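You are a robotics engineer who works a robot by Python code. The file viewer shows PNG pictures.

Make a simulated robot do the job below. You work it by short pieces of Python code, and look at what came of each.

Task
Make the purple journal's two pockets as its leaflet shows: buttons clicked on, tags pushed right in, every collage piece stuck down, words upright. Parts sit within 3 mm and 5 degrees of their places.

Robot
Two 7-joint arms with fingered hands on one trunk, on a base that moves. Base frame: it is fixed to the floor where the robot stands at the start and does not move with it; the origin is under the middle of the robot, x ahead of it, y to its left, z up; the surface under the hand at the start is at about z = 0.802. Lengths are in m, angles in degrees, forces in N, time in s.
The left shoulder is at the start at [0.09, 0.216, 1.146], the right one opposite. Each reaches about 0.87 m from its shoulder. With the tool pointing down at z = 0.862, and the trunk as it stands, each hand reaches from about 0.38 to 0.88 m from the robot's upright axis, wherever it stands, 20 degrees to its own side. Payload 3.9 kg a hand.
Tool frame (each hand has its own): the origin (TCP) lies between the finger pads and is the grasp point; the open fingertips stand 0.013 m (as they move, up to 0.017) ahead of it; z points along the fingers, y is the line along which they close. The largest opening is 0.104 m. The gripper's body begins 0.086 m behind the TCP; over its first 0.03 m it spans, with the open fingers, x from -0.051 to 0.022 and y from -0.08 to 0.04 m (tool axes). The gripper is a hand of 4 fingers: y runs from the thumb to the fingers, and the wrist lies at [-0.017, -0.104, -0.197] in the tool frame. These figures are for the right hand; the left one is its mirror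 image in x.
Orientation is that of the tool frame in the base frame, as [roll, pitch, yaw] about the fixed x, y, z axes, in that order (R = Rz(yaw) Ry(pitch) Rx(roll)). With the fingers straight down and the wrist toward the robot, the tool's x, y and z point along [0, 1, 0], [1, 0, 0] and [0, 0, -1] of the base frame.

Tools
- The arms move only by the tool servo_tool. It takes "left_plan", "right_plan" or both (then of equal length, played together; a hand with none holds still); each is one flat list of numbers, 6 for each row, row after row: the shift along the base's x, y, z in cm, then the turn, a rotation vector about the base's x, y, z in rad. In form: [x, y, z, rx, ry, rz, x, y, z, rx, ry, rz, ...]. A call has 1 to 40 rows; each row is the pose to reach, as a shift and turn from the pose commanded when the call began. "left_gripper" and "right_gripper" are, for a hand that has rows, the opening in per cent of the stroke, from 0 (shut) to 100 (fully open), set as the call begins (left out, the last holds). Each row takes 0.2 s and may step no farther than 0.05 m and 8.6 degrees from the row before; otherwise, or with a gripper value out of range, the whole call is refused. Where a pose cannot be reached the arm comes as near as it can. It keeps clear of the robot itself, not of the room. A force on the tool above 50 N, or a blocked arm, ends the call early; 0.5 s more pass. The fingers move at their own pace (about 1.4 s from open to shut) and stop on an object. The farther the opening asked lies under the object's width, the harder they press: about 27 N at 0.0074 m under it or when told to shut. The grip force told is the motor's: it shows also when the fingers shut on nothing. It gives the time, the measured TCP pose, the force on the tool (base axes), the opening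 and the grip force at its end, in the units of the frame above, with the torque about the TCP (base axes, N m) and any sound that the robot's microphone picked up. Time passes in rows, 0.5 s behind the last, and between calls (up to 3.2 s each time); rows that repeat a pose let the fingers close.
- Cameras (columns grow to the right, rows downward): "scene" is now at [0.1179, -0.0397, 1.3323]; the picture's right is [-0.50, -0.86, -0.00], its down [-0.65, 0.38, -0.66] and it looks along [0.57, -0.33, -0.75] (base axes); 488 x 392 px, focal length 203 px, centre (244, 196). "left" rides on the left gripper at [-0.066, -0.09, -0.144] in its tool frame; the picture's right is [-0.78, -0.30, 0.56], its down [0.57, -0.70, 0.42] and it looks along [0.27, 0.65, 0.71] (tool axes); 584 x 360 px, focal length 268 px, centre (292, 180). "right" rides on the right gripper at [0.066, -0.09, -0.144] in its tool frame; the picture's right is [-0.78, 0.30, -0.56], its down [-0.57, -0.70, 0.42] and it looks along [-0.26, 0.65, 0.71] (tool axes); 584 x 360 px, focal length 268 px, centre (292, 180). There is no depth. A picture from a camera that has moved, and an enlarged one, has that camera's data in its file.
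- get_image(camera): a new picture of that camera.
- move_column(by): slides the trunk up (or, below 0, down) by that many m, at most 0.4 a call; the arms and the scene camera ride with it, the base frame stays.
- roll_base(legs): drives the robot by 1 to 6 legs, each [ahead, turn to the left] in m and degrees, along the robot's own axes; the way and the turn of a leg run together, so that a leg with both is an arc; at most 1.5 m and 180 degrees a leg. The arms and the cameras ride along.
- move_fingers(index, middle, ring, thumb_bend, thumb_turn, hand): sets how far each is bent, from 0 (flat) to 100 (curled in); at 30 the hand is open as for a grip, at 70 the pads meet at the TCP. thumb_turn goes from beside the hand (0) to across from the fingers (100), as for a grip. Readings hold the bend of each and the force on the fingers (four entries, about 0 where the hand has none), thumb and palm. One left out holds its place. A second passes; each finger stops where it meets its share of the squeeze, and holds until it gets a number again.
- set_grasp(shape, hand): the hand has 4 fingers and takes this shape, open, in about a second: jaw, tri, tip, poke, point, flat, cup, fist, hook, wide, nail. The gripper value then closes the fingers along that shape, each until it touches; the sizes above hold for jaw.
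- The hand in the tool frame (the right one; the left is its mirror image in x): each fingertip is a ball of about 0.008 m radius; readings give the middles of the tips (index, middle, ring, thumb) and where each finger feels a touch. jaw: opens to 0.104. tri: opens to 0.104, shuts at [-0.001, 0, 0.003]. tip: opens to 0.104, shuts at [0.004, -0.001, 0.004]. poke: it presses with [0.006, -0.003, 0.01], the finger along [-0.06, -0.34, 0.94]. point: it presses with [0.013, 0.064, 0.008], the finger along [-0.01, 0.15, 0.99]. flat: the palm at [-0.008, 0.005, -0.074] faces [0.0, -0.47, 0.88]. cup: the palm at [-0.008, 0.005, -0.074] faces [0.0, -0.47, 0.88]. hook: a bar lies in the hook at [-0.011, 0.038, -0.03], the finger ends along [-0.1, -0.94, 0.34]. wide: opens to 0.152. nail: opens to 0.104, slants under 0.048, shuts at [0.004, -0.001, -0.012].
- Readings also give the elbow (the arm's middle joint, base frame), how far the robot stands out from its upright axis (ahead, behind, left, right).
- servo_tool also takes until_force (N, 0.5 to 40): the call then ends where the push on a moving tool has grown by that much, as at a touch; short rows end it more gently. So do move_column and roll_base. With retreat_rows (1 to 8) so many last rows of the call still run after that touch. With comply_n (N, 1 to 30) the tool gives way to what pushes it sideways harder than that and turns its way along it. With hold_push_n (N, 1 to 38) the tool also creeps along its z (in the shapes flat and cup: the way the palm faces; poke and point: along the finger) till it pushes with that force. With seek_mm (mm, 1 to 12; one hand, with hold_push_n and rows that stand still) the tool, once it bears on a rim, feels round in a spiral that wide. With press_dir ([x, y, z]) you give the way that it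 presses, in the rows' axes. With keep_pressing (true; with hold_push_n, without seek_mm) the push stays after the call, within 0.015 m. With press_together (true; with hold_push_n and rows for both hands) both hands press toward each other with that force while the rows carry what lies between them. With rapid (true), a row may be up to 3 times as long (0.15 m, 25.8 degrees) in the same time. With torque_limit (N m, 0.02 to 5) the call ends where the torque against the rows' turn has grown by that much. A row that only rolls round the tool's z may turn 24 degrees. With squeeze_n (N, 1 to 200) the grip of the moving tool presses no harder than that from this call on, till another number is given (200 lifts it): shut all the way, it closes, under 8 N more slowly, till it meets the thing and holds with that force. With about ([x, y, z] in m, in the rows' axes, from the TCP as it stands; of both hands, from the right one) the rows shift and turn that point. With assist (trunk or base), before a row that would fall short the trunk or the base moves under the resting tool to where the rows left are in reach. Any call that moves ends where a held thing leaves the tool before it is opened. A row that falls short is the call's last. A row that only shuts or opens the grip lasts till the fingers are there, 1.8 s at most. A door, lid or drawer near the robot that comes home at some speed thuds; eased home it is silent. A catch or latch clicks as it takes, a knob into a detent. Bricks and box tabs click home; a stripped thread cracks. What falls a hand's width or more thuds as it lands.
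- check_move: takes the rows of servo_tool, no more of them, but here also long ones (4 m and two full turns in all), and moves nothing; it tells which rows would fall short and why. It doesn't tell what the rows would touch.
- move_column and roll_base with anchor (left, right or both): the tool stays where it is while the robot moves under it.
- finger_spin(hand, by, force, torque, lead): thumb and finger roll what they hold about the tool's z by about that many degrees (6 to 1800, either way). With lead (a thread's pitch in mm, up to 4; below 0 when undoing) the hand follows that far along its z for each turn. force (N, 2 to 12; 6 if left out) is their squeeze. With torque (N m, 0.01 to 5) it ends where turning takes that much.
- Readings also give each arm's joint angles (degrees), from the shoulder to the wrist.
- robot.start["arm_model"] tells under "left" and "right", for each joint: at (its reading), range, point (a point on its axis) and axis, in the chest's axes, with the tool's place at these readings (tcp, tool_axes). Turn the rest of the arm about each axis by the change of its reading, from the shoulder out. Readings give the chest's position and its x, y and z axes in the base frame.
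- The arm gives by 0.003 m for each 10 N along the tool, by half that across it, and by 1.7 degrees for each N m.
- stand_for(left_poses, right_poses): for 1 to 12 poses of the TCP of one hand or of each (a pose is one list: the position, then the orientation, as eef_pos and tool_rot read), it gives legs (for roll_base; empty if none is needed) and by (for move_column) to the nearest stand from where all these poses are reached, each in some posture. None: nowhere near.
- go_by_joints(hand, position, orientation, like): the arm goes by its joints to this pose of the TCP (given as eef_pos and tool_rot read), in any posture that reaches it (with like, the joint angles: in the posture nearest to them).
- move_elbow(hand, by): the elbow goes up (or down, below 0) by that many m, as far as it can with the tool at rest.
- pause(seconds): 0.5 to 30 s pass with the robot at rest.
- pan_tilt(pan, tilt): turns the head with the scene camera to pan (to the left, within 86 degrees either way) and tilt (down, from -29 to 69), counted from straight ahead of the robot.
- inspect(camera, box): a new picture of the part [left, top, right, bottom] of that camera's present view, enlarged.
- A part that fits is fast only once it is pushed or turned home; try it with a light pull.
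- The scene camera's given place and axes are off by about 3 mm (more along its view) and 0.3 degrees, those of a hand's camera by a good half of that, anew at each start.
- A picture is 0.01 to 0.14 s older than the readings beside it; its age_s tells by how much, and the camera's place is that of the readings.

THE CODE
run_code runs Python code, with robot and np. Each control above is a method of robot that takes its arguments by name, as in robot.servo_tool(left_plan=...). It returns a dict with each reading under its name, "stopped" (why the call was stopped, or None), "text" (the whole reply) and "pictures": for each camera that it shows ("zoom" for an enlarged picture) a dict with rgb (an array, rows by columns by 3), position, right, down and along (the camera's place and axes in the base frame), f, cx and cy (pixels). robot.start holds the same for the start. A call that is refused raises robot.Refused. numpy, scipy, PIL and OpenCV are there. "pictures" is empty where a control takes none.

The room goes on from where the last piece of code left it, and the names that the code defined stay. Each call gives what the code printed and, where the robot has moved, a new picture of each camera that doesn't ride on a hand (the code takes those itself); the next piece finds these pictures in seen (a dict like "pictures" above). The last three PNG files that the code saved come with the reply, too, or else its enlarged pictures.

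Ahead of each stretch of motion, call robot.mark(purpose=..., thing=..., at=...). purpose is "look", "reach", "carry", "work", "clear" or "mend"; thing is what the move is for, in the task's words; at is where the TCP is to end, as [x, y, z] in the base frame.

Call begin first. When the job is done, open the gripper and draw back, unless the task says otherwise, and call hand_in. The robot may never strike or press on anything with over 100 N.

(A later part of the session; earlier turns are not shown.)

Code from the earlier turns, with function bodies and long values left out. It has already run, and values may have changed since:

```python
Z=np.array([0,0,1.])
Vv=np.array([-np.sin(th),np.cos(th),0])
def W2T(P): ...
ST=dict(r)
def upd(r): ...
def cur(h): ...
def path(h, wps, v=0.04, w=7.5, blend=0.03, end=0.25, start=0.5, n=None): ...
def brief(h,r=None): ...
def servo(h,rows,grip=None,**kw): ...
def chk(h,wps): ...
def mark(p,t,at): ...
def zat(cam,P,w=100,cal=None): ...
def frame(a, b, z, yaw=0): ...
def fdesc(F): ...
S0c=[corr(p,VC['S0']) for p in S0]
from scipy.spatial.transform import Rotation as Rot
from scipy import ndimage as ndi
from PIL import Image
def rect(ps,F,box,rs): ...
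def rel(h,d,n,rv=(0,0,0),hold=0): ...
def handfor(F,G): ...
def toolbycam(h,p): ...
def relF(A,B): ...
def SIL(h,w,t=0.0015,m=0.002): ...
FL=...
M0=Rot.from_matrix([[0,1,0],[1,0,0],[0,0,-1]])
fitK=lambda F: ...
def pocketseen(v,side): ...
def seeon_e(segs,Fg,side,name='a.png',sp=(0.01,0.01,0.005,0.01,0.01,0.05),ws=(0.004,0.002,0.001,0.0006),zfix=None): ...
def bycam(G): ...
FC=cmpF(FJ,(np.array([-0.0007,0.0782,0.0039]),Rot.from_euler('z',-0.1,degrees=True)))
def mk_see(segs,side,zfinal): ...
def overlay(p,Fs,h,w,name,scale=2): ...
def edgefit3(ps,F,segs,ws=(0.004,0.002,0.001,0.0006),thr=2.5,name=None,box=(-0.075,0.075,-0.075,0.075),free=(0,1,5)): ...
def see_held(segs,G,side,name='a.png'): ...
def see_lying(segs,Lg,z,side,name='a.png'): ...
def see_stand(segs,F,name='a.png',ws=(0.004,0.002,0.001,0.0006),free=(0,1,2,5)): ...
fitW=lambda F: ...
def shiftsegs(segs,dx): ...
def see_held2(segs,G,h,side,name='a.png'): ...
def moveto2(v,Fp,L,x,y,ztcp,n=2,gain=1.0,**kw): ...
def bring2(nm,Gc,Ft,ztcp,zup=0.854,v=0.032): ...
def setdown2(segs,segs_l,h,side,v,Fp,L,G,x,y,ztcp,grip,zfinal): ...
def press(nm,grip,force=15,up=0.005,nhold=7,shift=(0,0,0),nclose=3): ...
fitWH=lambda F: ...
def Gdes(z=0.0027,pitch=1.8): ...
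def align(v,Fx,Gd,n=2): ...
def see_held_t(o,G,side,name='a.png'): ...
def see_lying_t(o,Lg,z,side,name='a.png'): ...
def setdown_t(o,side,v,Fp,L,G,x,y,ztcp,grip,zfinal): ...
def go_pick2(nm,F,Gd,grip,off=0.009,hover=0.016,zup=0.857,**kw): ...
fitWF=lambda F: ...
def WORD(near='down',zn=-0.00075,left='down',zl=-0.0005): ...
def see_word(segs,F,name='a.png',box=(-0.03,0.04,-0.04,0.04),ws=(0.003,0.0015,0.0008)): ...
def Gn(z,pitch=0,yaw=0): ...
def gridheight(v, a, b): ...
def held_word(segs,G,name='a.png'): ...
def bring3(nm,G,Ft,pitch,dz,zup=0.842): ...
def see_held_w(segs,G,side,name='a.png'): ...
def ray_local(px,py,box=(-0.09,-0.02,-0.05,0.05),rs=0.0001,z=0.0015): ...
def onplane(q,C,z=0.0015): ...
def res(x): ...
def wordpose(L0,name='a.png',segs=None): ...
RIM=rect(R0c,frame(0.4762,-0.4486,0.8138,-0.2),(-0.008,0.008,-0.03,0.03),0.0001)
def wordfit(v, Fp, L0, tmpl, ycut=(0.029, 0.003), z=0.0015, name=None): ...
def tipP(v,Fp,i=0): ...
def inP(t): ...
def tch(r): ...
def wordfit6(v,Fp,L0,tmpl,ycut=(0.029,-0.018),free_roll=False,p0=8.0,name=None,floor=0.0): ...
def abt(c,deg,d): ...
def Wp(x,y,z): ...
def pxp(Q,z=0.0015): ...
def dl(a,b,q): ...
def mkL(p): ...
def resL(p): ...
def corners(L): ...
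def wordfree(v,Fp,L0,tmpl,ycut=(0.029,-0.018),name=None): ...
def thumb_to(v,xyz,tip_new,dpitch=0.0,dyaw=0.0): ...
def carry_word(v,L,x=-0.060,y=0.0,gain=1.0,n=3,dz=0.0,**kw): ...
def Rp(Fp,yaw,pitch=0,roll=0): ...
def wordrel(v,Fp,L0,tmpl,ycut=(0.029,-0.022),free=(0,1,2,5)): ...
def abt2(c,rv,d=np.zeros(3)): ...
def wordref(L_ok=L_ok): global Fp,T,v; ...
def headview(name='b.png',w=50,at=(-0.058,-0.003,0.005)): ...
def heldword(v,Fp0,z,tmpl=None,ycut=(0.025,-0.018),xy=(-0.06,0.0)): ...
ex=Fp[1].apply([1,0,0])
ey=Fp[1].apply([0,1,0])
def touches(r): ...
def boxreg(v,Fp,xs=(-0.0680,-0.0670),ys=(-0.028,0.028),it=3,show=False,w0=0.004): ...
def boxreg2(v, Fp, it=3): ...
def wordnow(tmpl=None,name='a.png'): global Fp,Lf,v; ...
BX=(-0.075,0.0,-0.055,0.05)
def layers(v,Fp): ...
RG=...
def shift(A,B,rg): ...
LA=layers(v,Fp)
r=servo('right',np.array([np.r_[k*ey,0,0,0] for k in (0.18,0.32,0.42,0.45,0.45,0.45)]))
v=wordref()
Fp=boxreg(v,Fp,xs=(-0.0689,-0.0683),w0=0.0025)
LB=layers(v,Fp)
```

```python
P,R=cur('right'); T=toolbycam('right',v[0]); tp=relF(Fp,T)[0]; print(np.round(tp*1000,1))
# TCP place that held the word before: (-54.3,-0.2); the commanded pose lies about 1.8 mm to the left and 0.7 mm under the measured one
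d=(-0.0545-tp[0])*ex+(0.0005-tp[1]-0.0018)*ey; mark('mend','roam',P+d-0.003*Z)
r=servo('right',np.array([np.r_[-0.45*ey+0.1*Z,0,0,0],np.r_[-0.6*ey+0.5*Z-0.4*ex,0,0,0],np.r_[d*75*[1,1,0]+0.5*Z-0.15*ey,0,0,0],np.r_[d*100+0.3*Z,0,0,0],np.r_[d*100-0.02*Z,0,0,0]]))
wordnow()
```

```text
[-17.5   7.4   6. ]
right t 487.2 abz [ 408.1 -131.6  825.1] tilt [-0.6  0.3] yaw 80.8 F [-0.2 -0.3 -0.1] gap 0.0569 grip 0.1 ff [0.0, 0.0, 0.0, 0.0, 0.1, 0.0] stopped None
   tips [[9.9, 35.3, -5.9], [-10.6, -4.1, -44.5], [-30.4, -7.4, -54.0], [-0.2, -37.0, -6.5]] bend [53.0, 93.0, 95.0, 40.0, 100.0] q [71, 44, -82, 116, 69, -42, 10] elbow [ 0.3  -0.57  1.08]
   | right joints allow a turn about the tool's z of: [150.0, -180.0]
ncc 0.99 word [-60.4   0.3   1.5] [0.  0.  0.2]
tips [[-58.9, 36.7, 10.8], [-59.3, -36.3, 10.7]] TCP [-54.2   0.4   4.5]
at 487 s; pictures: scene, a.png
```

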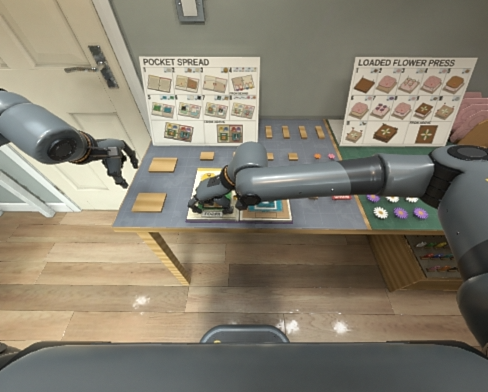

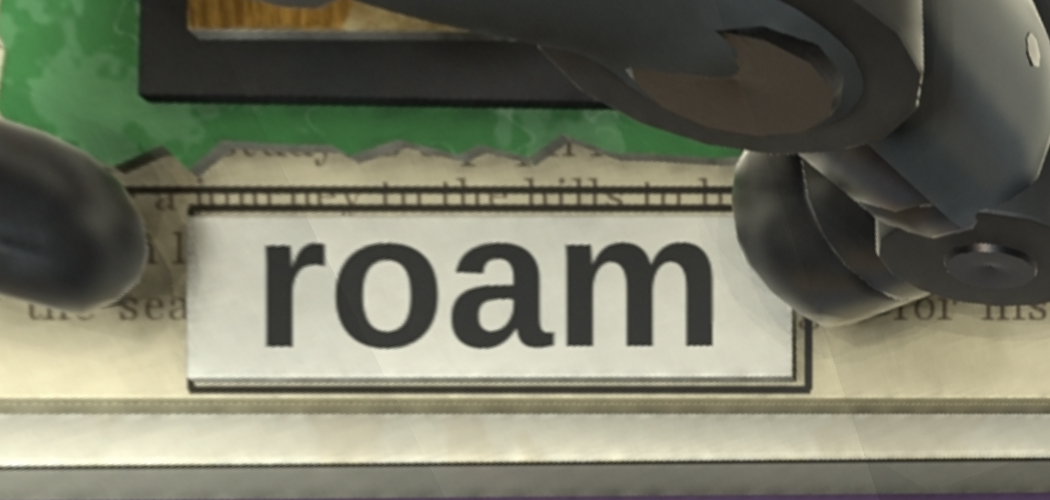

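```python
P,R=cur('right'); ax=R.apply([1,0,0]); c=R.apply([0.005,-0.002,0.002]); mark('mend','roam',P-0.003*Z)
r=servo('right',np.array([abt2(c,np.radians(0.7)*ax,-0.001*Z-0.0008*ex)]*4),hold_push_n=8,press_dir=[0,0,-1]); tch(r)
r=servo('right',np.array([abt2(c,np.radians(0.8)*ax,-0.001*Z)]*4),hold_push_n=7,press_dir=[0,0,-1],grip=50,squeeze_n=6); tch(r)
wordnow(); touches(r)
```

```text
right t 488.2 abz [ 408.3 -132.2  822.5] tilt [-0.4 -0.3] yaw 80.9 F [ 0.6 -2.1  8.9] gap 0.0565 grip 0.0 ff [2.8, 0.0, 0.1, 0.1, 5.6, 0.0] stopped None
   tips [[9.9, 35.3, -5.9], [-10.6, -4.1, -44.5], [-30.4, -7.4, -54.0], [-0.2, -37.0, -6.5]] bend [54.0, 93.0, 95.0, 40.0, 100.0] q [71, 43, -82, 115, 68, -42, 10] elbow [ 0.31 -0.57  1.09]
   | right joints allow a turn about the tool's z of: [150.0, -180.0]
['right_mean force: [0.75, -1.34, 7.54]', 'right_touch: [[0.0133, 0.0335, 0.0032], -, -, [0.0041, -0.0348, 0.0035]]']
right t 489.5 abz [ 407.9 -131.1  821.4] tilt [0.3 0. ] yaw 81.0 F [-0.4  0.9  4.7] gap 0.0547 grip 6.1 ff [6.2, 0.0, 0.0, 0.0, 4.1, 0.0] stopped None
   tips [[9.7, 32.0, -6.7], [-10.1, -3.7, -53.9], [-30.7, -6.0, -61.7], [-0.1, -32.5, -7.8]] bend [57.0, 98.0, 100.0, 39.0, 100.0] q [71, 43, -82, 115, 69, -43, 10] elbow [ 0.31 -0.57  1.08]
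   | right joints allow a turn about the tool's z of: [150.0, -180.0]
['right_mean force: [0.25, 1.19, 5.36]', 'right_touch: [[0.0102, 0.0297, 0.0008], -, -, [0.0011, -0.0302, 0.0009]]']
ncc 0.99 word [-60.5   2.3   1.5] [0.  0.  0.5]
tips [[-60.4, 35.1, 7.4], [-59.9, -30.1, 8.7]] TCP [-55.4   2.    0.8]
touch [-61.2  32.9  -0.1]
touch [-60.7 -27.7  -0. ]
at 490 s; pictures: scene, a.png
```

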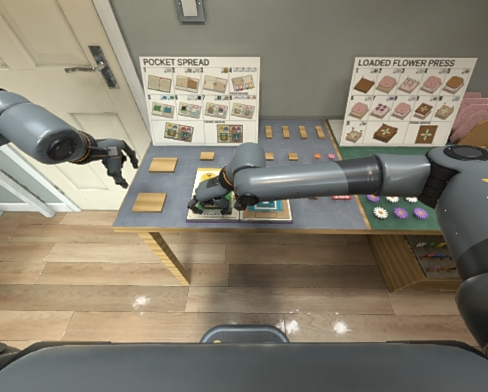

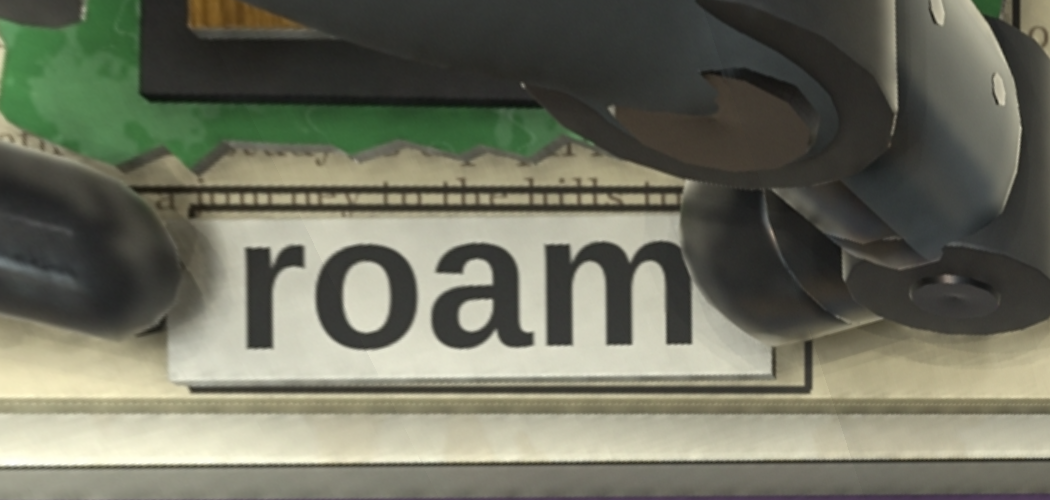

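```python
P,R=cur('right'); mark('mend','roam',P-0.002*ey+0.005*Z)
rows=np.array([np.r_[z_*Z+y_*ey,0,0,0] for z_,y_ in ((0.35,0),(1.1,-0.03),(2.4,-0.06),(3.8,-0.1),(4.5,-0.12),(4.5,-0.14),(3.7,-0.15),(2.3,-0.15),(1.3,-0.15),(0.85,-0.15))])
r=servo('right',rows,squeeze_n=5); tch(r)
v=wordref(); Fp,Lf=heldword(v,(FC[0],FC[1]),0.007,xy=(-0.06,0.0))
```

```text
right t 491.9 abz [ 407.3 -133.   825.1] tilt [ 0.7 -0.6] yaw 80.8 F [-0.   0.3  1. ] gap 0.0543 grip 5.1 ff [2.8, 0.1, 0.1, 0.1, 2.8, 0.0] stopped None
   tips [[9.7, 32.0, -6.7], [-11.2, -2.3, -56.4], [-29.8, -4.9, -62.6], [-0.1, -33.7, -9.6]] bend [57.0, 100.0, 100.0, 40.0, 100.0] q [71, 43, -82, 115, 70, -44, 10] elbow [ 0.3  -0.57  1.08]
   | right joints allow a turn about the tool's z of: [150.0, -180.0]
['right_touch: [[0.0041, 0.0302, 0.0009], -, -, [-0.0001, -0.0294, -0.0003]]']
ncc 0.95 word [-60.26  -1.41   7.  ] [0.  0.  1.4]
res 0.0520 word [-60.18  -1.31   6.88] [-1.56 -0.34  0.51]
[[-52.4, 28.7, 4.6], [-51.9, -31.3, 6.2], [-67.9, -31.4, 6.2], [-68.4, 28.6, 4.5]]
tips [[-60.1, 31.9, 11.8], [-59.8, -34.5, 15.8]]
at 492 s; pictures: scene, a.png
```

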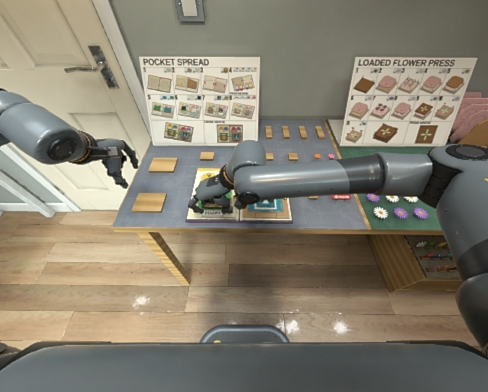

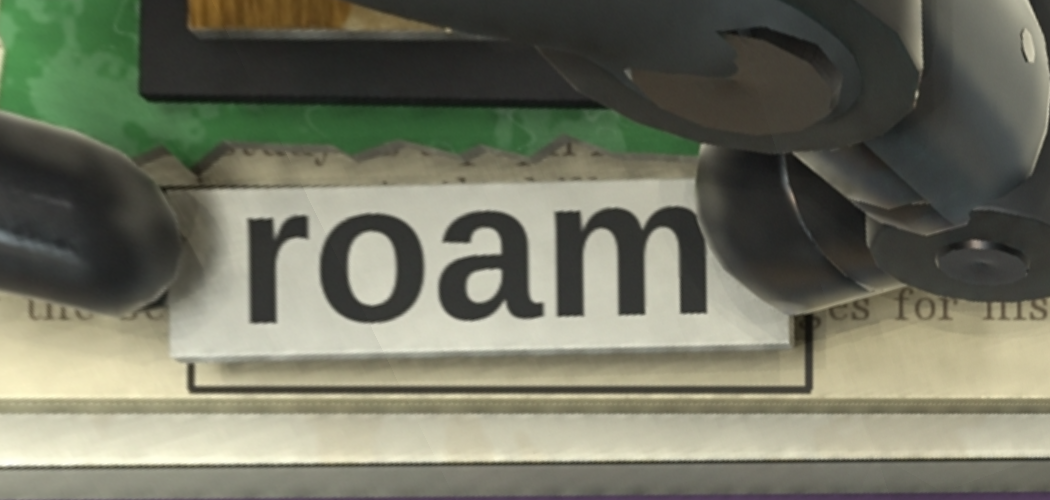

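```python
P,R=cur('right'); ax=R.apply([1,0,0]); c=R.apply([0.005,-0.002,0.0]); d=(-0.0596-Lf[0][0])*ex-(Lf[0][1]-0.0003)*ey; mark('mend','roam',P+d-0.0046*Z)
rv=-np.radians(1.2)*ax-np.radians(0.4)*Z
r=servo('right',np.array([abt2(c,rv,d-z_*Z) for z_ in (0.002,0.0036,0.0044)])); tch(r)
v=wordref(); Fp=boxreg(v,Fp,xs=(-0.0689,-0.0683),w0=0.0025); Lq=wordfit(v,Fp,(np.array([-0.06,0,0.0025]),Rot.identity()),RIM,ycut=(0.025,-0.018),z=0.0025); Lf=wordrel(v,Fp,Lq,RIM,ycut=(0.025,-0.018),free=range(6)); corners(Lf)
if abs(Lf[0][0]+0.0597)<0.0011 and abs(Lf[0][1])<0.001:
    mark('clear','roam',cur('right')[0]+0.003*Z)
    r=servo('right',np.array([abt2(c,-np.radians(0.6)*ax,0.0028*Z)]*2),grip=56.5); tch(r); wordnow()
```

```text
right t 492.7 abz [ 408.7 -132.8  822.7] tilt [-0.3  0.4] yaw 80.1 F [ 0.3 -0.6 -0.6] gap 0.0543 grip 5.3 ff [2.9, 0.1, 0.1, 0.0, 2.9, 0.0] stopped None
   tips [[9.7, 32.0, -6.7], [-11.2, -2.3, -56.4], [-29.8, -4.9, -62.6], [-0.1, -33.7, -9.6]] bend [57.0, 100.0, 100.0, 40.0, 100.0] q [70, 43, -82, 115, 67, -43, 11] elbow [ 0.3  -0.57  1.08]
   | right joints allow a turn about the tool's z of: [150.0, -180.0]
['right_touch: [[0.0049, 0.03, 0.0008], -, -, [0.0001, -0.0298, 0.0001]]']
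ncc 0.99 word [-59.5   0.9   2.5] [ 0.   0.  -0.1]
res 0.0523 word [-59.73   0.65   2.91] [-0.11 -0.61 -0.22]
[[-51.6, 30.6, 1.4], [-51.8, -29.4, 1.6], [-67.8, -29.3, 1.4], [-67.6, 30.7, 1.3]]
right t 493.6 abz [ 408.3 -131.9  824.9] tilt [-0.8  0.8] yaw 80.0 F [0.1 0.6 0.5] gap 0.0581 grip 0.1 ff [0.0, 0.0, 0.1, 0.1, 0.4, 0.0] stopped None
   tips [[9.7, 35.1, -4.2], [-11.3, -3.3, -53.5], [-29.6, -5.8, -60.3], [0.3, -35.6, -5.8]] bend [53.0, 98.0, 100.0, 38.0, 100.0] q [70, 44, -81, 116, 68, -42, 11] elbow [ 0.3  -0.57  1.08]
   | right joints allow a turn about the tool's z of: [150.0, -180.0]
['right_touch: [-, -, -, [0.0051, -0.0336, 0.0051]]']
ncc 0.99 word [-59.4   1.    1.5] [ 0.   0.  -0.1]
tips [[-58.6, 37.0, 9.4], [-60.3, -34.4, 9.7]] TCP [-54.5   0.9   4.6]
at 494 s; pictures: scene, a.png
```

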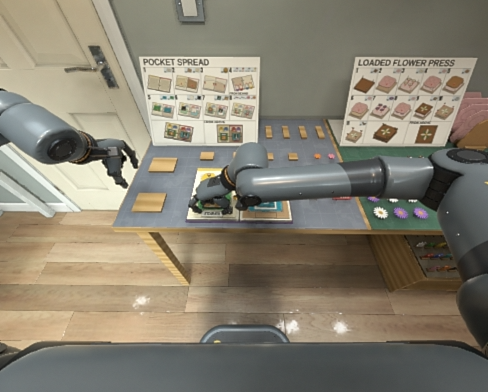

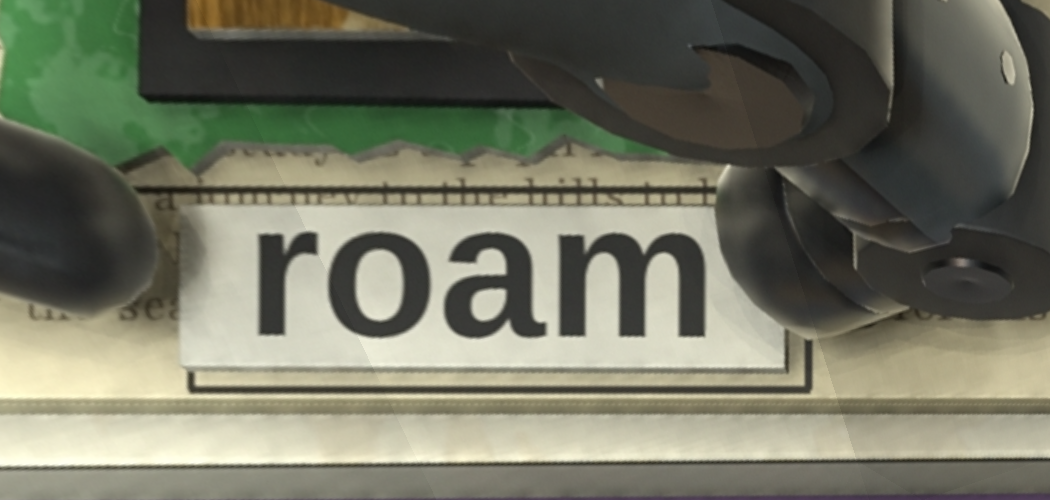

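```python
P,R=cur('right'); T=toolbycam('right',v[0]); Pt=Wp(-0.0594,0.001,0.0015)-T[1].apply([0.006,-0.003,0.010])+(P-T[0]); mark('work','roam',Pt)
d=Pt-P; print(np.round(d*1000,1))
servo('right',np.array([np.r_[0.7*Z,0,0,0],np.r_[(d+0.011*Z)*100,0,0,0]]))
r=upd(robot.set_grasp(shape='poke',hand='right')); brief('right',r)
servo('right',np.array([np.r_[-0.55*Z,0,0,0],np.r_[-0.85*Z,0,0,0]]))
r=servo('right',rel('right',[0,0,0],11),hold_push_n=18,press_dir=[0,0,-1]); tch(r)
v=wordref(); touches(r); ph=headview(); Image.fromarray(rect(v,Fp,(-0.08,-0.03,-0.055,0.05),0.0001)).save('a.png')
```

```text
[1.8 1.7 7. ]
right t 494.5 abz [ 409.4 -131.7  842.3] tilt [-0.8  0.8] yaw 80.0 F [-0.2  0.4  0.1] gap 0.0592 grip 0.0 ff [0.0, 0.1, 0.0, 0.1, 0.0, 0.1] stopped None
   tips [[9.7, 36.2, -3.7], [-10.5, -3.7, -46.1], [-29.9, -6.7, -55.3], [0.3, -38.4, -6.3]] bend [52.0, 93.0, 96.0, 40.0, 100.0] q [71, 44, -80, 117, 70, -44, 11] elbow [ 0.3  -0.57  1.09]
   | right joints allow a turn about the tool's z of: [150.0, -160.0]
right t 496.1 abz [ 409.7 -132.   842.1] tilt [-0.8  0.7] yaw 80.0 F [ 0.4 -0.6  0. ] gap 0.0 grip 0.0 ff [0.0, 0.0, 0.0, 0.1, 0.1, 0.0] stopped None
   tips [[7.4, 4.7, 5.2], [-11.3, -2.5, -39.6], [-29.5, -7.2, -49.1], [13.0, 0.8, -35.4]] bend [70.0, 89.0, 92.0, 100.0, 92.0] q [71, 44, -80, 116, 70, -44, 11] elbow [ 0.3  -0.57  1.09]
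right t 496.9 abz [ 410.6 -130.6  834.5] tilt [-0.8  0.7] yaw 80.0 F [0.5 0.7 0.9] gap 0.0 grip 0.1 ff [0.0, 0.0, 0.0, 0.0, 0.1, 0.1] stopped None
   tips [[6.8, -0.3, 2.6], [-11.5, -3.5, -44.8], [-30.6, -6.7, -54.2], [6.9, -3.0, -40.2]] bend [71.0, 93.0, 95.0, 100.0, 100.0] q [70, 44, -80, 116, 69, -43, 10] elbow [ 0.3  -0.57  1.08]
   | right joints allow a turn about the tool's z of: [150.0, -180.0]
right t 499.5 abz [ 410.5 -128.6  831.7] tilt [-1.4  0.9] yaw 80.2 F [ 0.6 -0.6 18.1] gap 0.0 grip 0.0 ff [18.0, 0.1, 0.0, 0.1, 0.0, 0.0] stopped None
   tips [[7.1, -2.6, 2.7], [-11.5, -3.5, -44.8], [-30.6, -6.7, -54.2], [6.5, -4.6, -40.0]] bend [71.0, 93.0, 95.0, 100.0, 100.0] q [70, 43, -80, 115, 68, -42, 10] elbow [ 0.3  -0.57  1.08]
   | right joints allow a turn about the tool's z of: [150.0, -180.0]
['right_mean force: [1.02, 0.28, 15.83]', 'right_touch: [[0.0111, 0.0012, 0.0114], -, -, -]']
touch [-62.8   5.3   0.6]
at 500 s; pictures: scene, b.png, a.png
```

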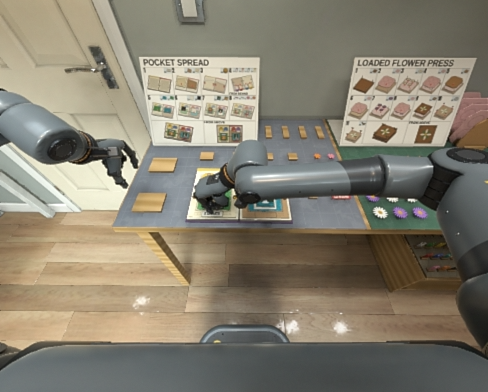

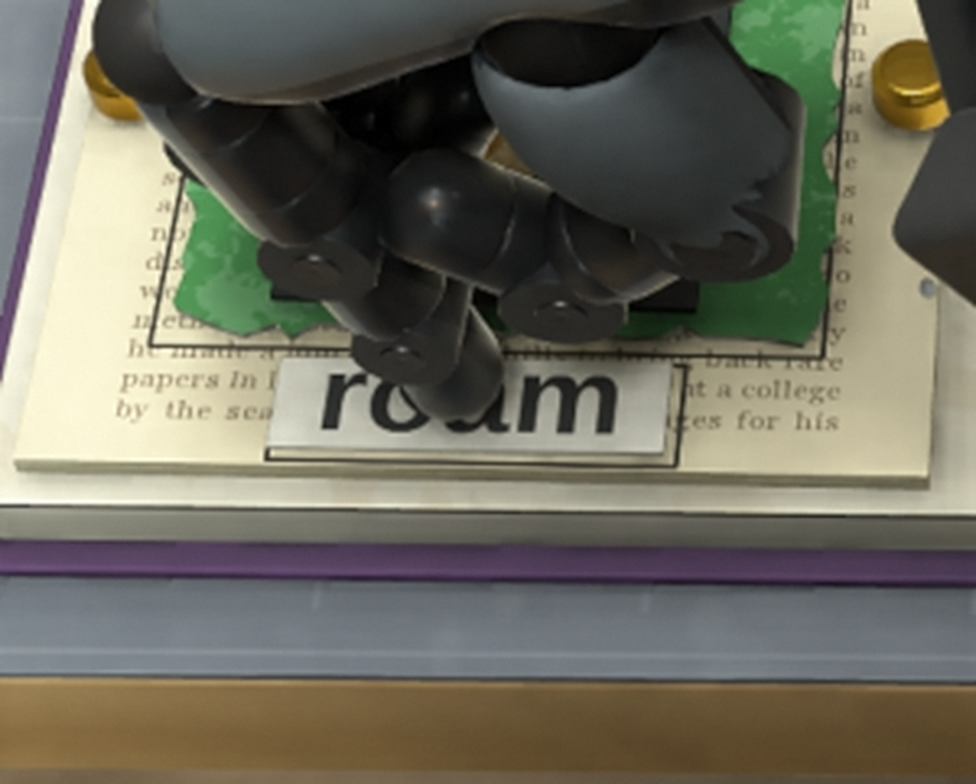

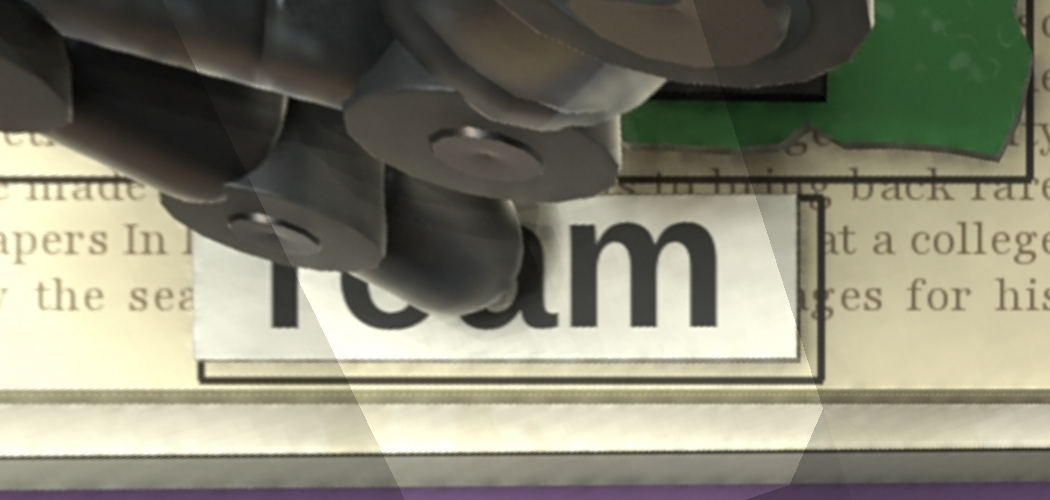

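```python
P,R=cur('right'); d=-0.0385*ey+0.002*ex; mark('work','roam',P+d)
servo('right',np.array([np.r_[1.1*Z,0,0,0],np.r_[1.45*Z+d*15,0,0,0],np.r_[1.45*Z+d*70,0,0,0],np.r_[1.25*Z+d*100,0,0,0]]))
r=servo('right',rel('right',[0,0,0],3),hold_push_n=1.5,press_dir=[0,0,-1]); tch(r)
v=wordref(); Fp=boxreg(v,Fp,xs=(-0.0689,-0.0683),w0=0.0025,ys=(-0.02,0.028),show=True); Lq=wordfit(v,Fp,(np.array([-0.06,0,0.0015]),Rot.identity()),RIM,ycut=(0.027,-0.005)); touches(r)
Image.fromarray(rect(v,Fp,(-0.08,-0.03,-0.055,0.05),0.0001)).save('a.png')
```

```text
right t 500.8 abz [ 410.5 -168.7  832.8] tilt [-1.   0.8] yaw 80.1 F [-0.1  1.1  0.9] gap 0.0 grip 0.1 ff [0.1, 0.1, 0.0, 0.0, 0.0, 0.0] stopped None
   tips [[6.2, 0.9, 3.0], [-11.5, -3.5, -44.8], [-30.6, -6.7, -54.2], [6.9, -3.5, -40.4]] bend [71.0, 93.0, 95.0, 100.0, 100.0] q [68, 50, -80, 120, 72, -42, 6] elbow [ 0.28 -0.6   1.09]
   | right joints allow a turn about the tool's z of: [150.0, -180.0]
right t 501.7 abz [ 411.7 -167.9  830.8] tilt [-0.8  0.8] yaw 80.1 F [-0.6 -0.7 -0.7] gap 0.0 grip 0.1 ff [0.6, 0.1, 0.0, 0.1, 0.0, 0.0] stopped None
   tips [[6.2, 0.9, 3.0], [-11.5, -3.5, -44.8], [-30.6, -6.7, -54.2], [6.9, -3.5, -40.4]] bend [71.0, 93.0, 95.0, 100.0, 100.0] q [68, 50, -80, 120, 71, -42, 6] elbow [ 0.29 -0.6   1.09]
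   | right joints allow a turn about the tool's z of: [150.0, -180.0]
['right_mean force: [0.0, -0.03, 0.21]', 'right_touch: [[0.0107, 0.0019, 0.012], -, -, -]']
[ -0.06 -67.59  31.51 -30.14]
[ -0.  -69.   30.9 -30.9]
[ -0.  -69.   30.9 -30.9]
ncc 0.99 word [-59.4   1.    1.5] [ 0.   0.  -0.2]
touch [-61.5 -32.5  -0.5]
at 502 s; pictures: scene, a.png
```

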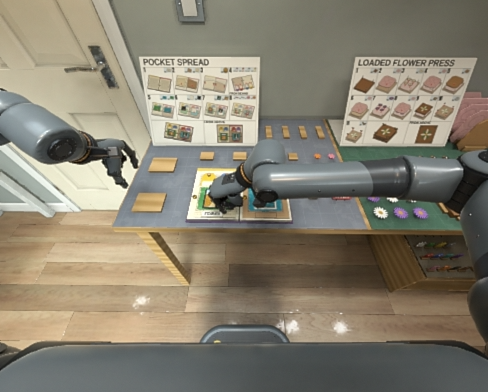

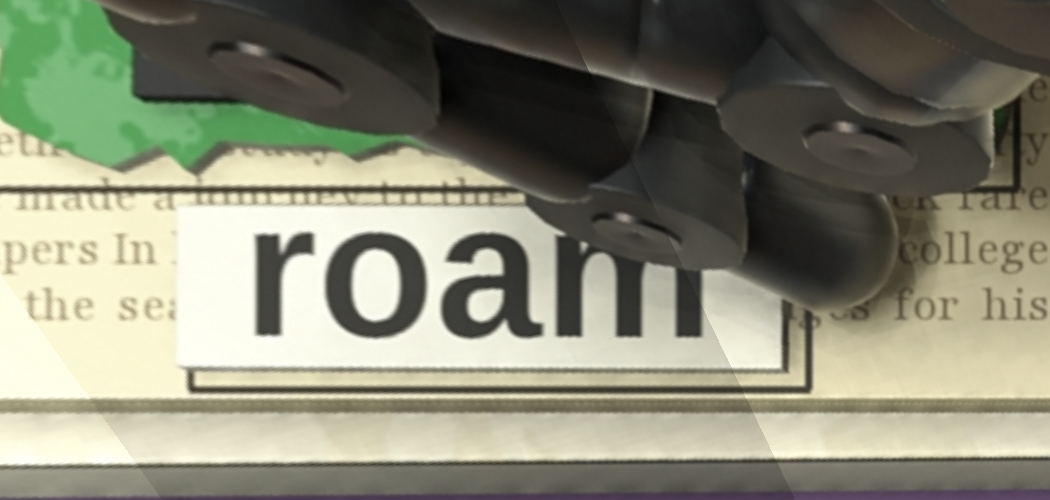

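```python
def nudge(d,tmpl=None,ycut=(0.027,-0.005)):
    global v,Fp,Lq
    r=servo('right',np.array([np.r_[np.array(d)*100*k,0,0,0] for k in (0.5,0.85,1,1,1)])); tch(r)
    v=wordref(); Fp=boxreg(v,Fp,xs=(-0.0689,-0.0683),w0=0.0025,ys=(-0.02,0.028)); Lq=wordfit(v,Fp,(np.array([-0.06,0,0.0015]),Rot.identity()),RIM if tmpl is None else tmpl,ycut=ycut); touches(r); print('TCP',np.round(relF(Fp,T)[0]*1000,1))
    Image.fromarray(rect(v,Fp,(-0.08,-0.03,-0.055,0.05),0.0001)).save('a.png'); return r
r=nudge(0.0036*ey)
```

```text
right t 502.8 abz [ 410.8 -165.5  831.6] tilt [-0.8  0.8] yaw 80.1 F [-1.9 -0.7  0.6] gap 0.0 grip 0.1 ff [0.5, 0.1, 0.1, 0.1, 0.0, 0.0] stopped None
   tips [[6.2, 0.9, 3.0], [-11.5, -3.5, -44.8], [-30.6, -6.7, -54.2], [7.3, -4.2, -39.4]] bend [71.0, 93.0, 95.0, 100.0, 100.0] q [68, 50, -80, 119, 71, -42, 6] elbow [ 0.29 -0.6   1.09]
   | right joints allow a turn about the tool's z of: [150.0, -180.0]
['right_mean force: [-0.43, -0.61, 0.04]', 'right_touch: [[0.0106, 0.0031, 0.0103], -, -, -]']
ncc 0.99 word [-59.4   1.    1.5] [ 0.   0.  -0.2]
touch [-61.2 -29.    1.2]
TCP [-51.2 -33.8  11.4]
at 503 s; pictures: scene, a.png
```

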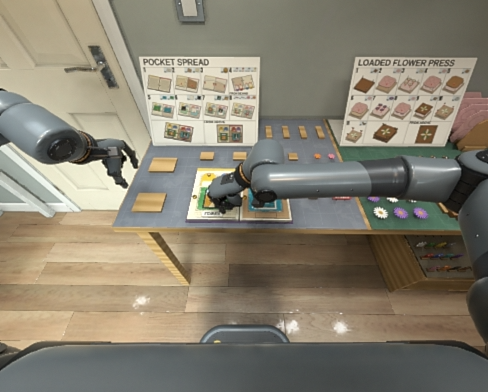

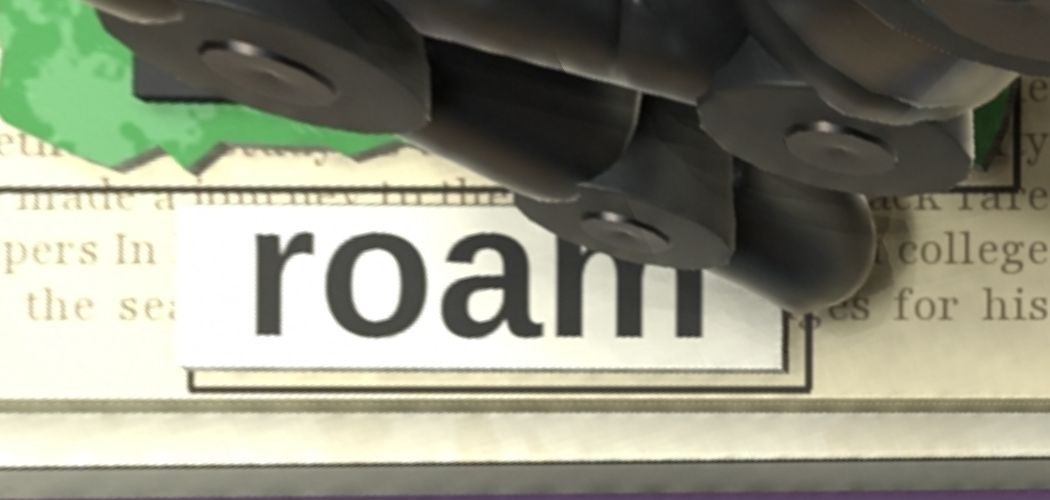

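```python
r=nudge(0.0010*ey-0.0002*Z)
```

```text
right t 503.9 abz [ 410.9 -165.   831.8] tilt [-0.8  0.8] yaw 80.2 F [-0.6 -1.1  0. ] gap 0.0 grip 0.0 ff [1.9, 0.1, 0.0, 0.0, 0.0, 0.0] stopped None
   tips [[6.2, 0.9, 3.0], [-11.5, -3.5, -44.8], [-30.6, -6.7, -54.2], [7.3, -4.2, -39.4]] bend [71.0, 93.0, 95.0, 100.0, 100.0] q [68, 50, -80, 119, 71, -42, 6] elbow [ 0.29 -0.6   1.09]
   | right joints allow a turn about the tool's z of: [150.0, -180.0]
['right_mean force: [-0.1, -1.74, 0.27]', 'right_touch: [[0.0104, 0.0032, 0.0107], -, -, -]']
ncc 0.99 word [-59.4   1.    1.5] [ 0.   0.  -0.3]
touch [-60.9 -28.3   0.9]
TCP [-51.1 -33.2  11.5]
at 504 s; pictures: scene, a.png
```

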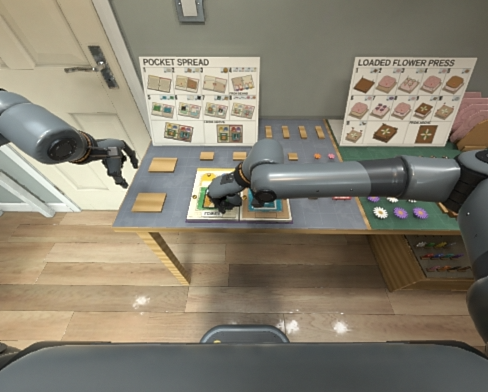

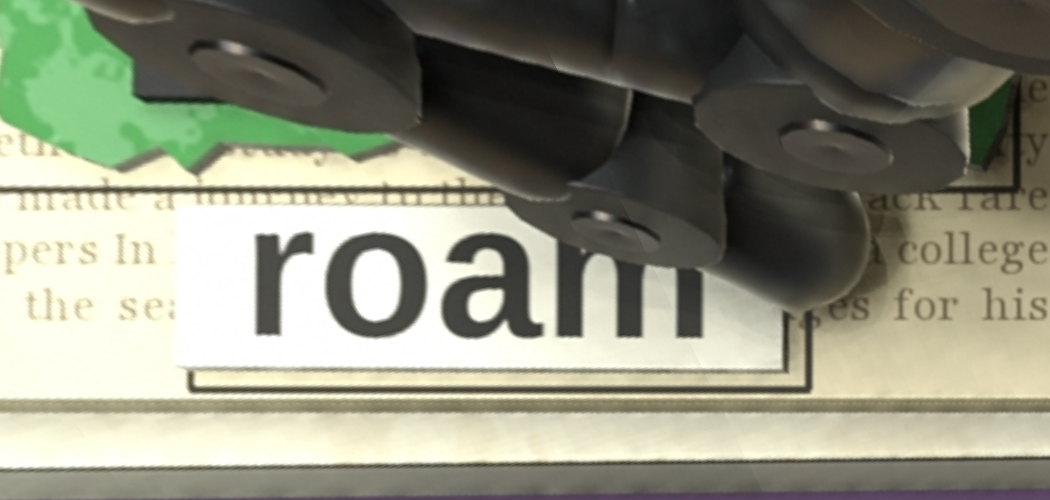

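```python
L_roam=Lq
for k in ('dream','orange flower','pink flower','roam'): print(k,np.round(fdesc(FL[k]),1))
p=zat('scene',FL['dream'][0]+0.03*Vv,w=60); Image.fromarray(p['rgb']).resize((976,784),Image.LANCZOS).save('a.png')
p=zat('scene',(FL['orange flower'][0]+FL['pink flower'][0])/2,w=45); Image.fromarray(p['rgb']).resize((976,784),Image.LANCZOS).save('b.png')
Image.fromarray(np.hstack([rect(S0c,FL['dream'],(-0.03,0.03,-0.045,0.045),0.00015),rect(S0c,frame(0.671,-0.53,0.8135,0),(-0.03,0.03,-0.05,0.05),0.00015)])).save('c.png')
```

```text
dream [ 476.  -538.5  813.8    0.     0.     0. ]
orange flower [ 671.  -504.1  813.8    0.     0.     0. ]
pink flower [ 671.  -556.   813.8    0.     0.     0. ]
roam [ 476.2 -448.6  813.8    0.     0.     0. ]
at 504 s; pictures: a.png, b.png, c.png
```

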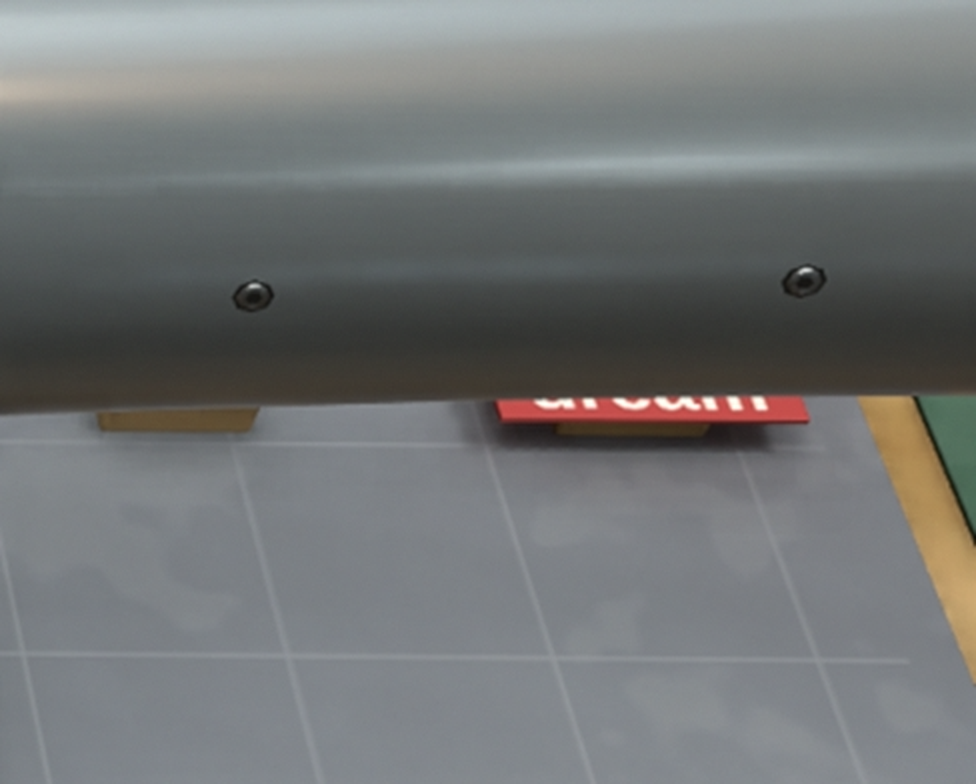

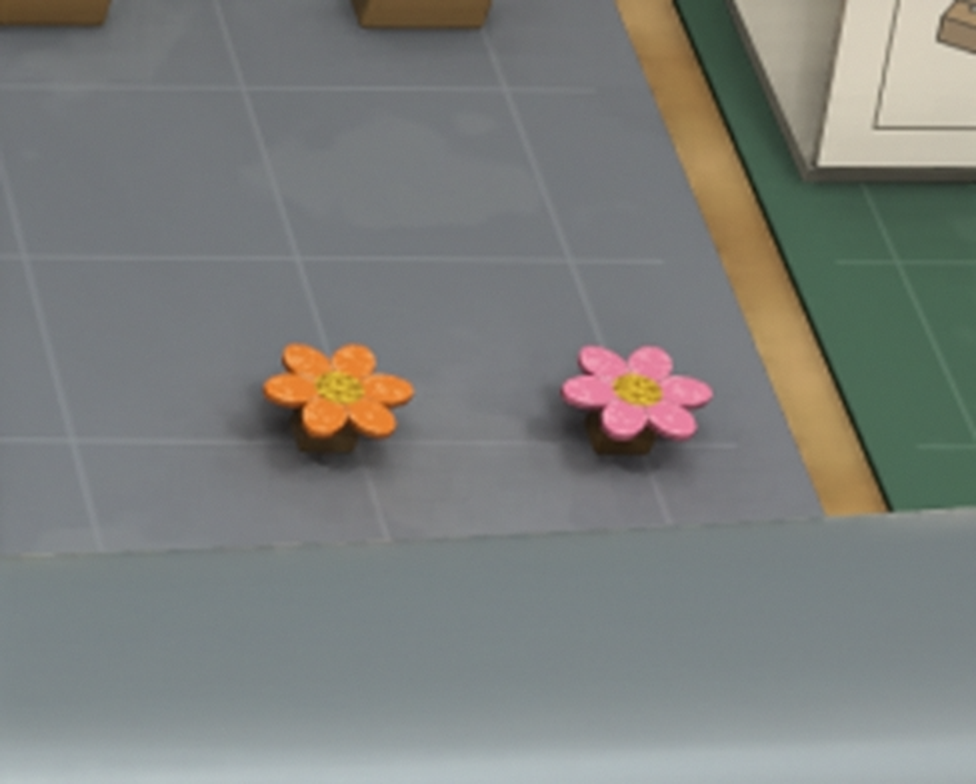

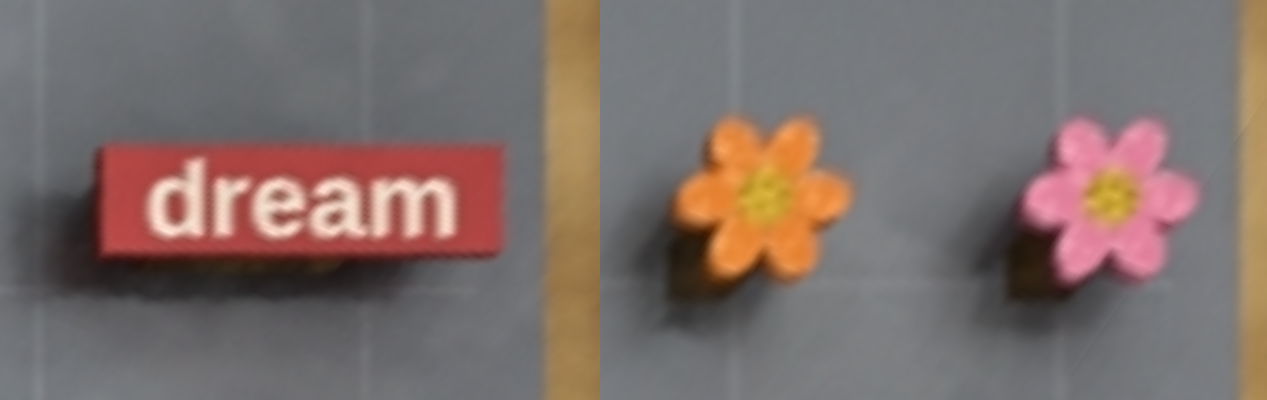

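```python
P,R=cur('right'); Fd=(FL['dream'][0].copy(),FL['dream'][1]); Fd[0][2]=0.8135
GW=(np.array([0.0046,-0.0010,-0.0019]),(Rot.from_euler('xyz',[0,-0.8,80.5],degrees=True)*M0.inv()).inv())
Pg,Rg=handfor(Fd,GW); print(np.round(W2T(Pg)*1000,1) if callable(W2T) else Pg)
P1=P+0.016*Z-0.003*ey; u=(Pg-P)*[1,1,0]; u/=np.linalg.norm(u)
wps=[(np.r_[(P+0.05*u)[:2],0.853],None),(np.r_[(Pg-0.035*u)[:2],0.85],Rg),(Pg+0.014*Z,Rg)]
chk('right',wps+[(Pg,Rg)]); mark('reach','dream',Pg)
servo('right',np.array([np.r_[-0.25*ey+0.2*Z,0,0,0],np.r_[-0.5*ey+1.5*Z,0,0,0]]))
upd(robot.set_grasp(shape='nail',hand='right'))
r=servo('right',path('right',wps,v=0.045),grip=57)
v=wordref(); Image.fromarray(rect(v,Fd,(-0.03,0.03,-0.05,0.05),0.0001)).save('a.png')
Image.fromarray(robot.get_image(camera='right')['pictures']['right']['rgb']).resize((1168,720),Image.LANCZOS).save('b.png')
```

```text
[ 480.7 -538.2  811.6]
every row is in reach
right fingertips at the last pose, as now bent (base frame): [[0.394, -0.598, 0.808], [0.41, -0.607, 0.856], [0.426, -0.617, 0.865], [0.392, -0.602, 0.851]]
right t 504.8 abz [ 410.7 -169.   845.3] tilt [-0.8  0.8] yaw 80.1 F [-0.4  0.1  0.1] gap 0.0 grip 0.0 ff [0.0, 0.1, 0.0, 0.1, 0.0, 0.0] stopped None
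   tips [[6.2, 0.9, 3.0], [-11.5, -3.5, -44.8], [-30.6, -6.7, -54.2], [7.3, -2.3, -40.3]] bend [71.0, 93.0, 95.0, 100.0, 100.0] q [69, 51, -78, 121, 73, -43, 6] elbow [ 0.28 -0.6   1.09]
   | right joints allow a turn about the tool's z of: [150.0, -180.0]
right t 508.3 abz [ 480.8 -540.1  825.7] tilt [-0.8  0.4] yaw 80.5 F [-0.5  0.3 -0.2] gap 0.0591 grip 0.0 ff [0.0, 0.0, 0.1, 0.0, 0.1, 0.0] stopped None
   tips [[9.5, 36.0, -4.0], [-10.9, -4.3, -46.3], [-30.6, -6.7, -54.2], [0.5, -38.2, -5.8]] bend [52.0, 93.0, 95.0, 40.0, 100.0] q [51, 85, -62, 99, 127, -57, -70] elbow [ 0.16 -0.72  1.14]
   | right joints allow a turn about the tool's z of: [40.0, -140.0]
at 508 s; pictures: scene, a.png, b.png
```

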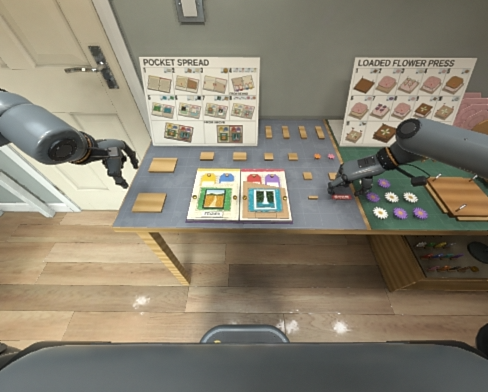

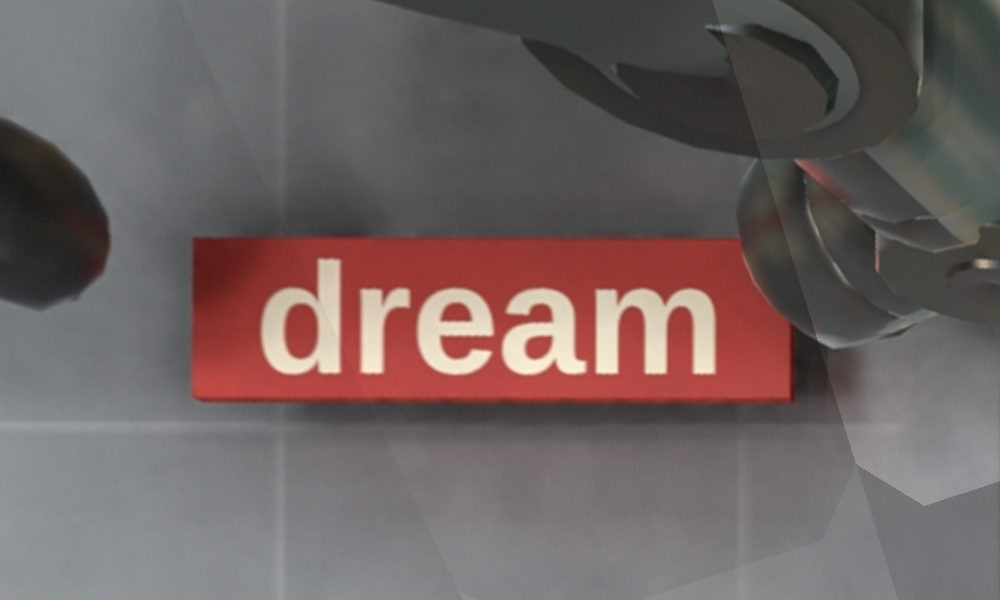

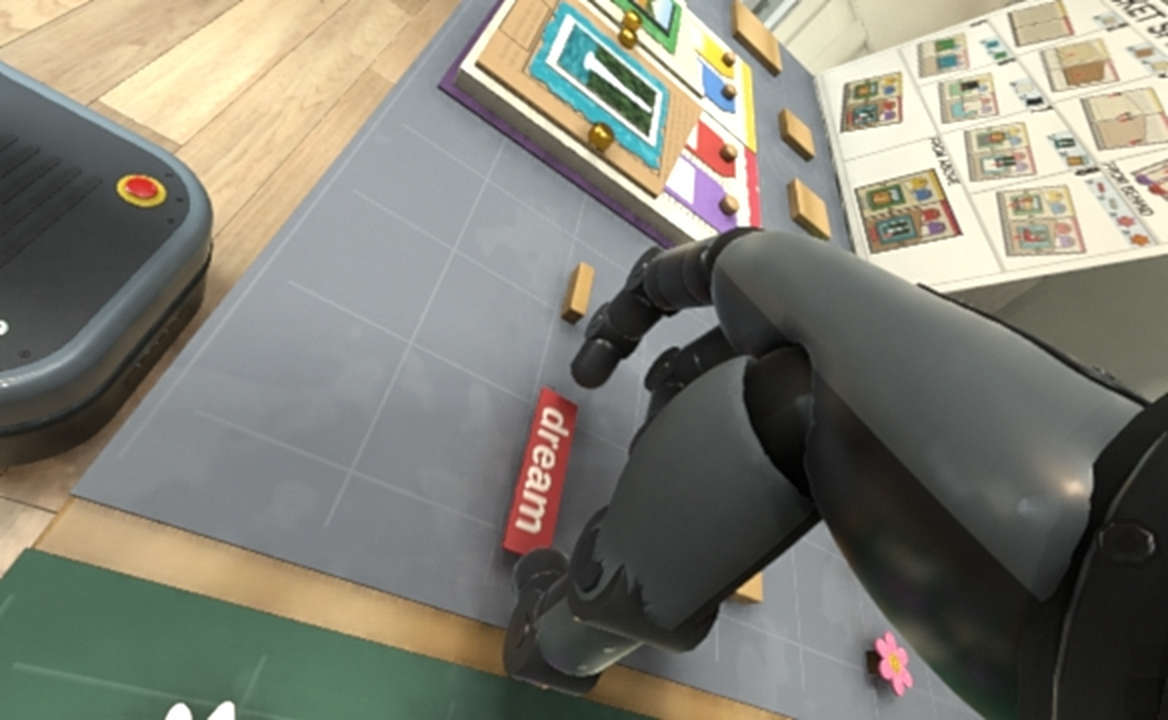

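```python
rs=0.00005; box=(-0.03,0.03,-0.05,0.05); im=rect(v,Fd,box,rs).astype(float); X=box[1]-(np.arange(im.shape[0])+0.5)*rs; Y=box[3]-(np.arange(im.shape[1])+0.5)*rs
red=im[...,0]-im[...,1]; R_=im[...,0]
def edge(pr,C,c0,w,sign):
    g=sign*ndi.gaussian_filter1d(pr,2,order=1); m=np.where(abs(C-c0)<w)[0]; j=m[np.argmax(g[m])]; return C[j]+(C[1]-C[0])*0.5*(g[j-1]-g[j+1])/(g[j-1]-2*g[j]+g[j+1])
far=[edge(red[:,abs(Y-y)<0.002].mean(1),X,0.0062,0.001,1) for y in (0.024,0.0,-0.02)]
near=[edge(R_[:,abs(Y-y)<0.002].mean(1),X,-0.0097,0.00035,-1) for y in (0.024,0.0,-0.024)]
left=[edge(red[abs(X-x)<0.001].mean(0),Y,0.0307,0.001,1) for x in (0.003,-0.003,-0.008)]
right=[edge(R_[abs(X-x)<0.001].mean(0),Y,-0.0291,0.0004,-1) for x in (-0.005,-0.008)]
print(np.round(np.array(far)*1000,2),np.round(np.array(near)*1000,2),np.round(np.array(left)*1000,2),np.round(np.array(right)*1000,2))
# grid lines on the mat
Fm=(Fd[0]-0.0115*Z,Fd[1]); bx=(-0.06,-0.025,-0.04,0.09); g=rect(v,Fm,bx,rs).astype(float).mean(2); Y2=bx[3]-(np.arange(g.shape[1])+0.5)*rs; pr=np.median(g,0); gg=-ndi.gaussian_filter1d(pr,8,order=2)
from scipy.signal import find_peaks
pk,_=find_peaks(gg,height=gg.max()*0.35,distance=400); ys=[Y2[j]-rs*0.5*(gg[j-1]-gg[j+1])/(gg[j-1]-2*gg[j]+gg[j+1]) for j in pk]; print(np.round(np.array(ys)*1000,2))
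H=v[0]['position'][2]-0.802; print('H',H, [round((H*0.05/(ys[i]-ys[i+1])-H)*1000,2) for i in range(len(ys)-1)])
Image.fromarray(rect(v,Fm,bx,0.0001)).save('a.png')
```

```text
[6.25 6.21 6.18] [-9.82 -9.87 -9.88] [30.71 30.75 30.79] [-29.06 -29.05]
[ 79.76  29.69 -19.94]
H 0.16358875244872428 [np.float64(-0.2), np.float64(1.2)]
at 508 s; pictures: a.png
```

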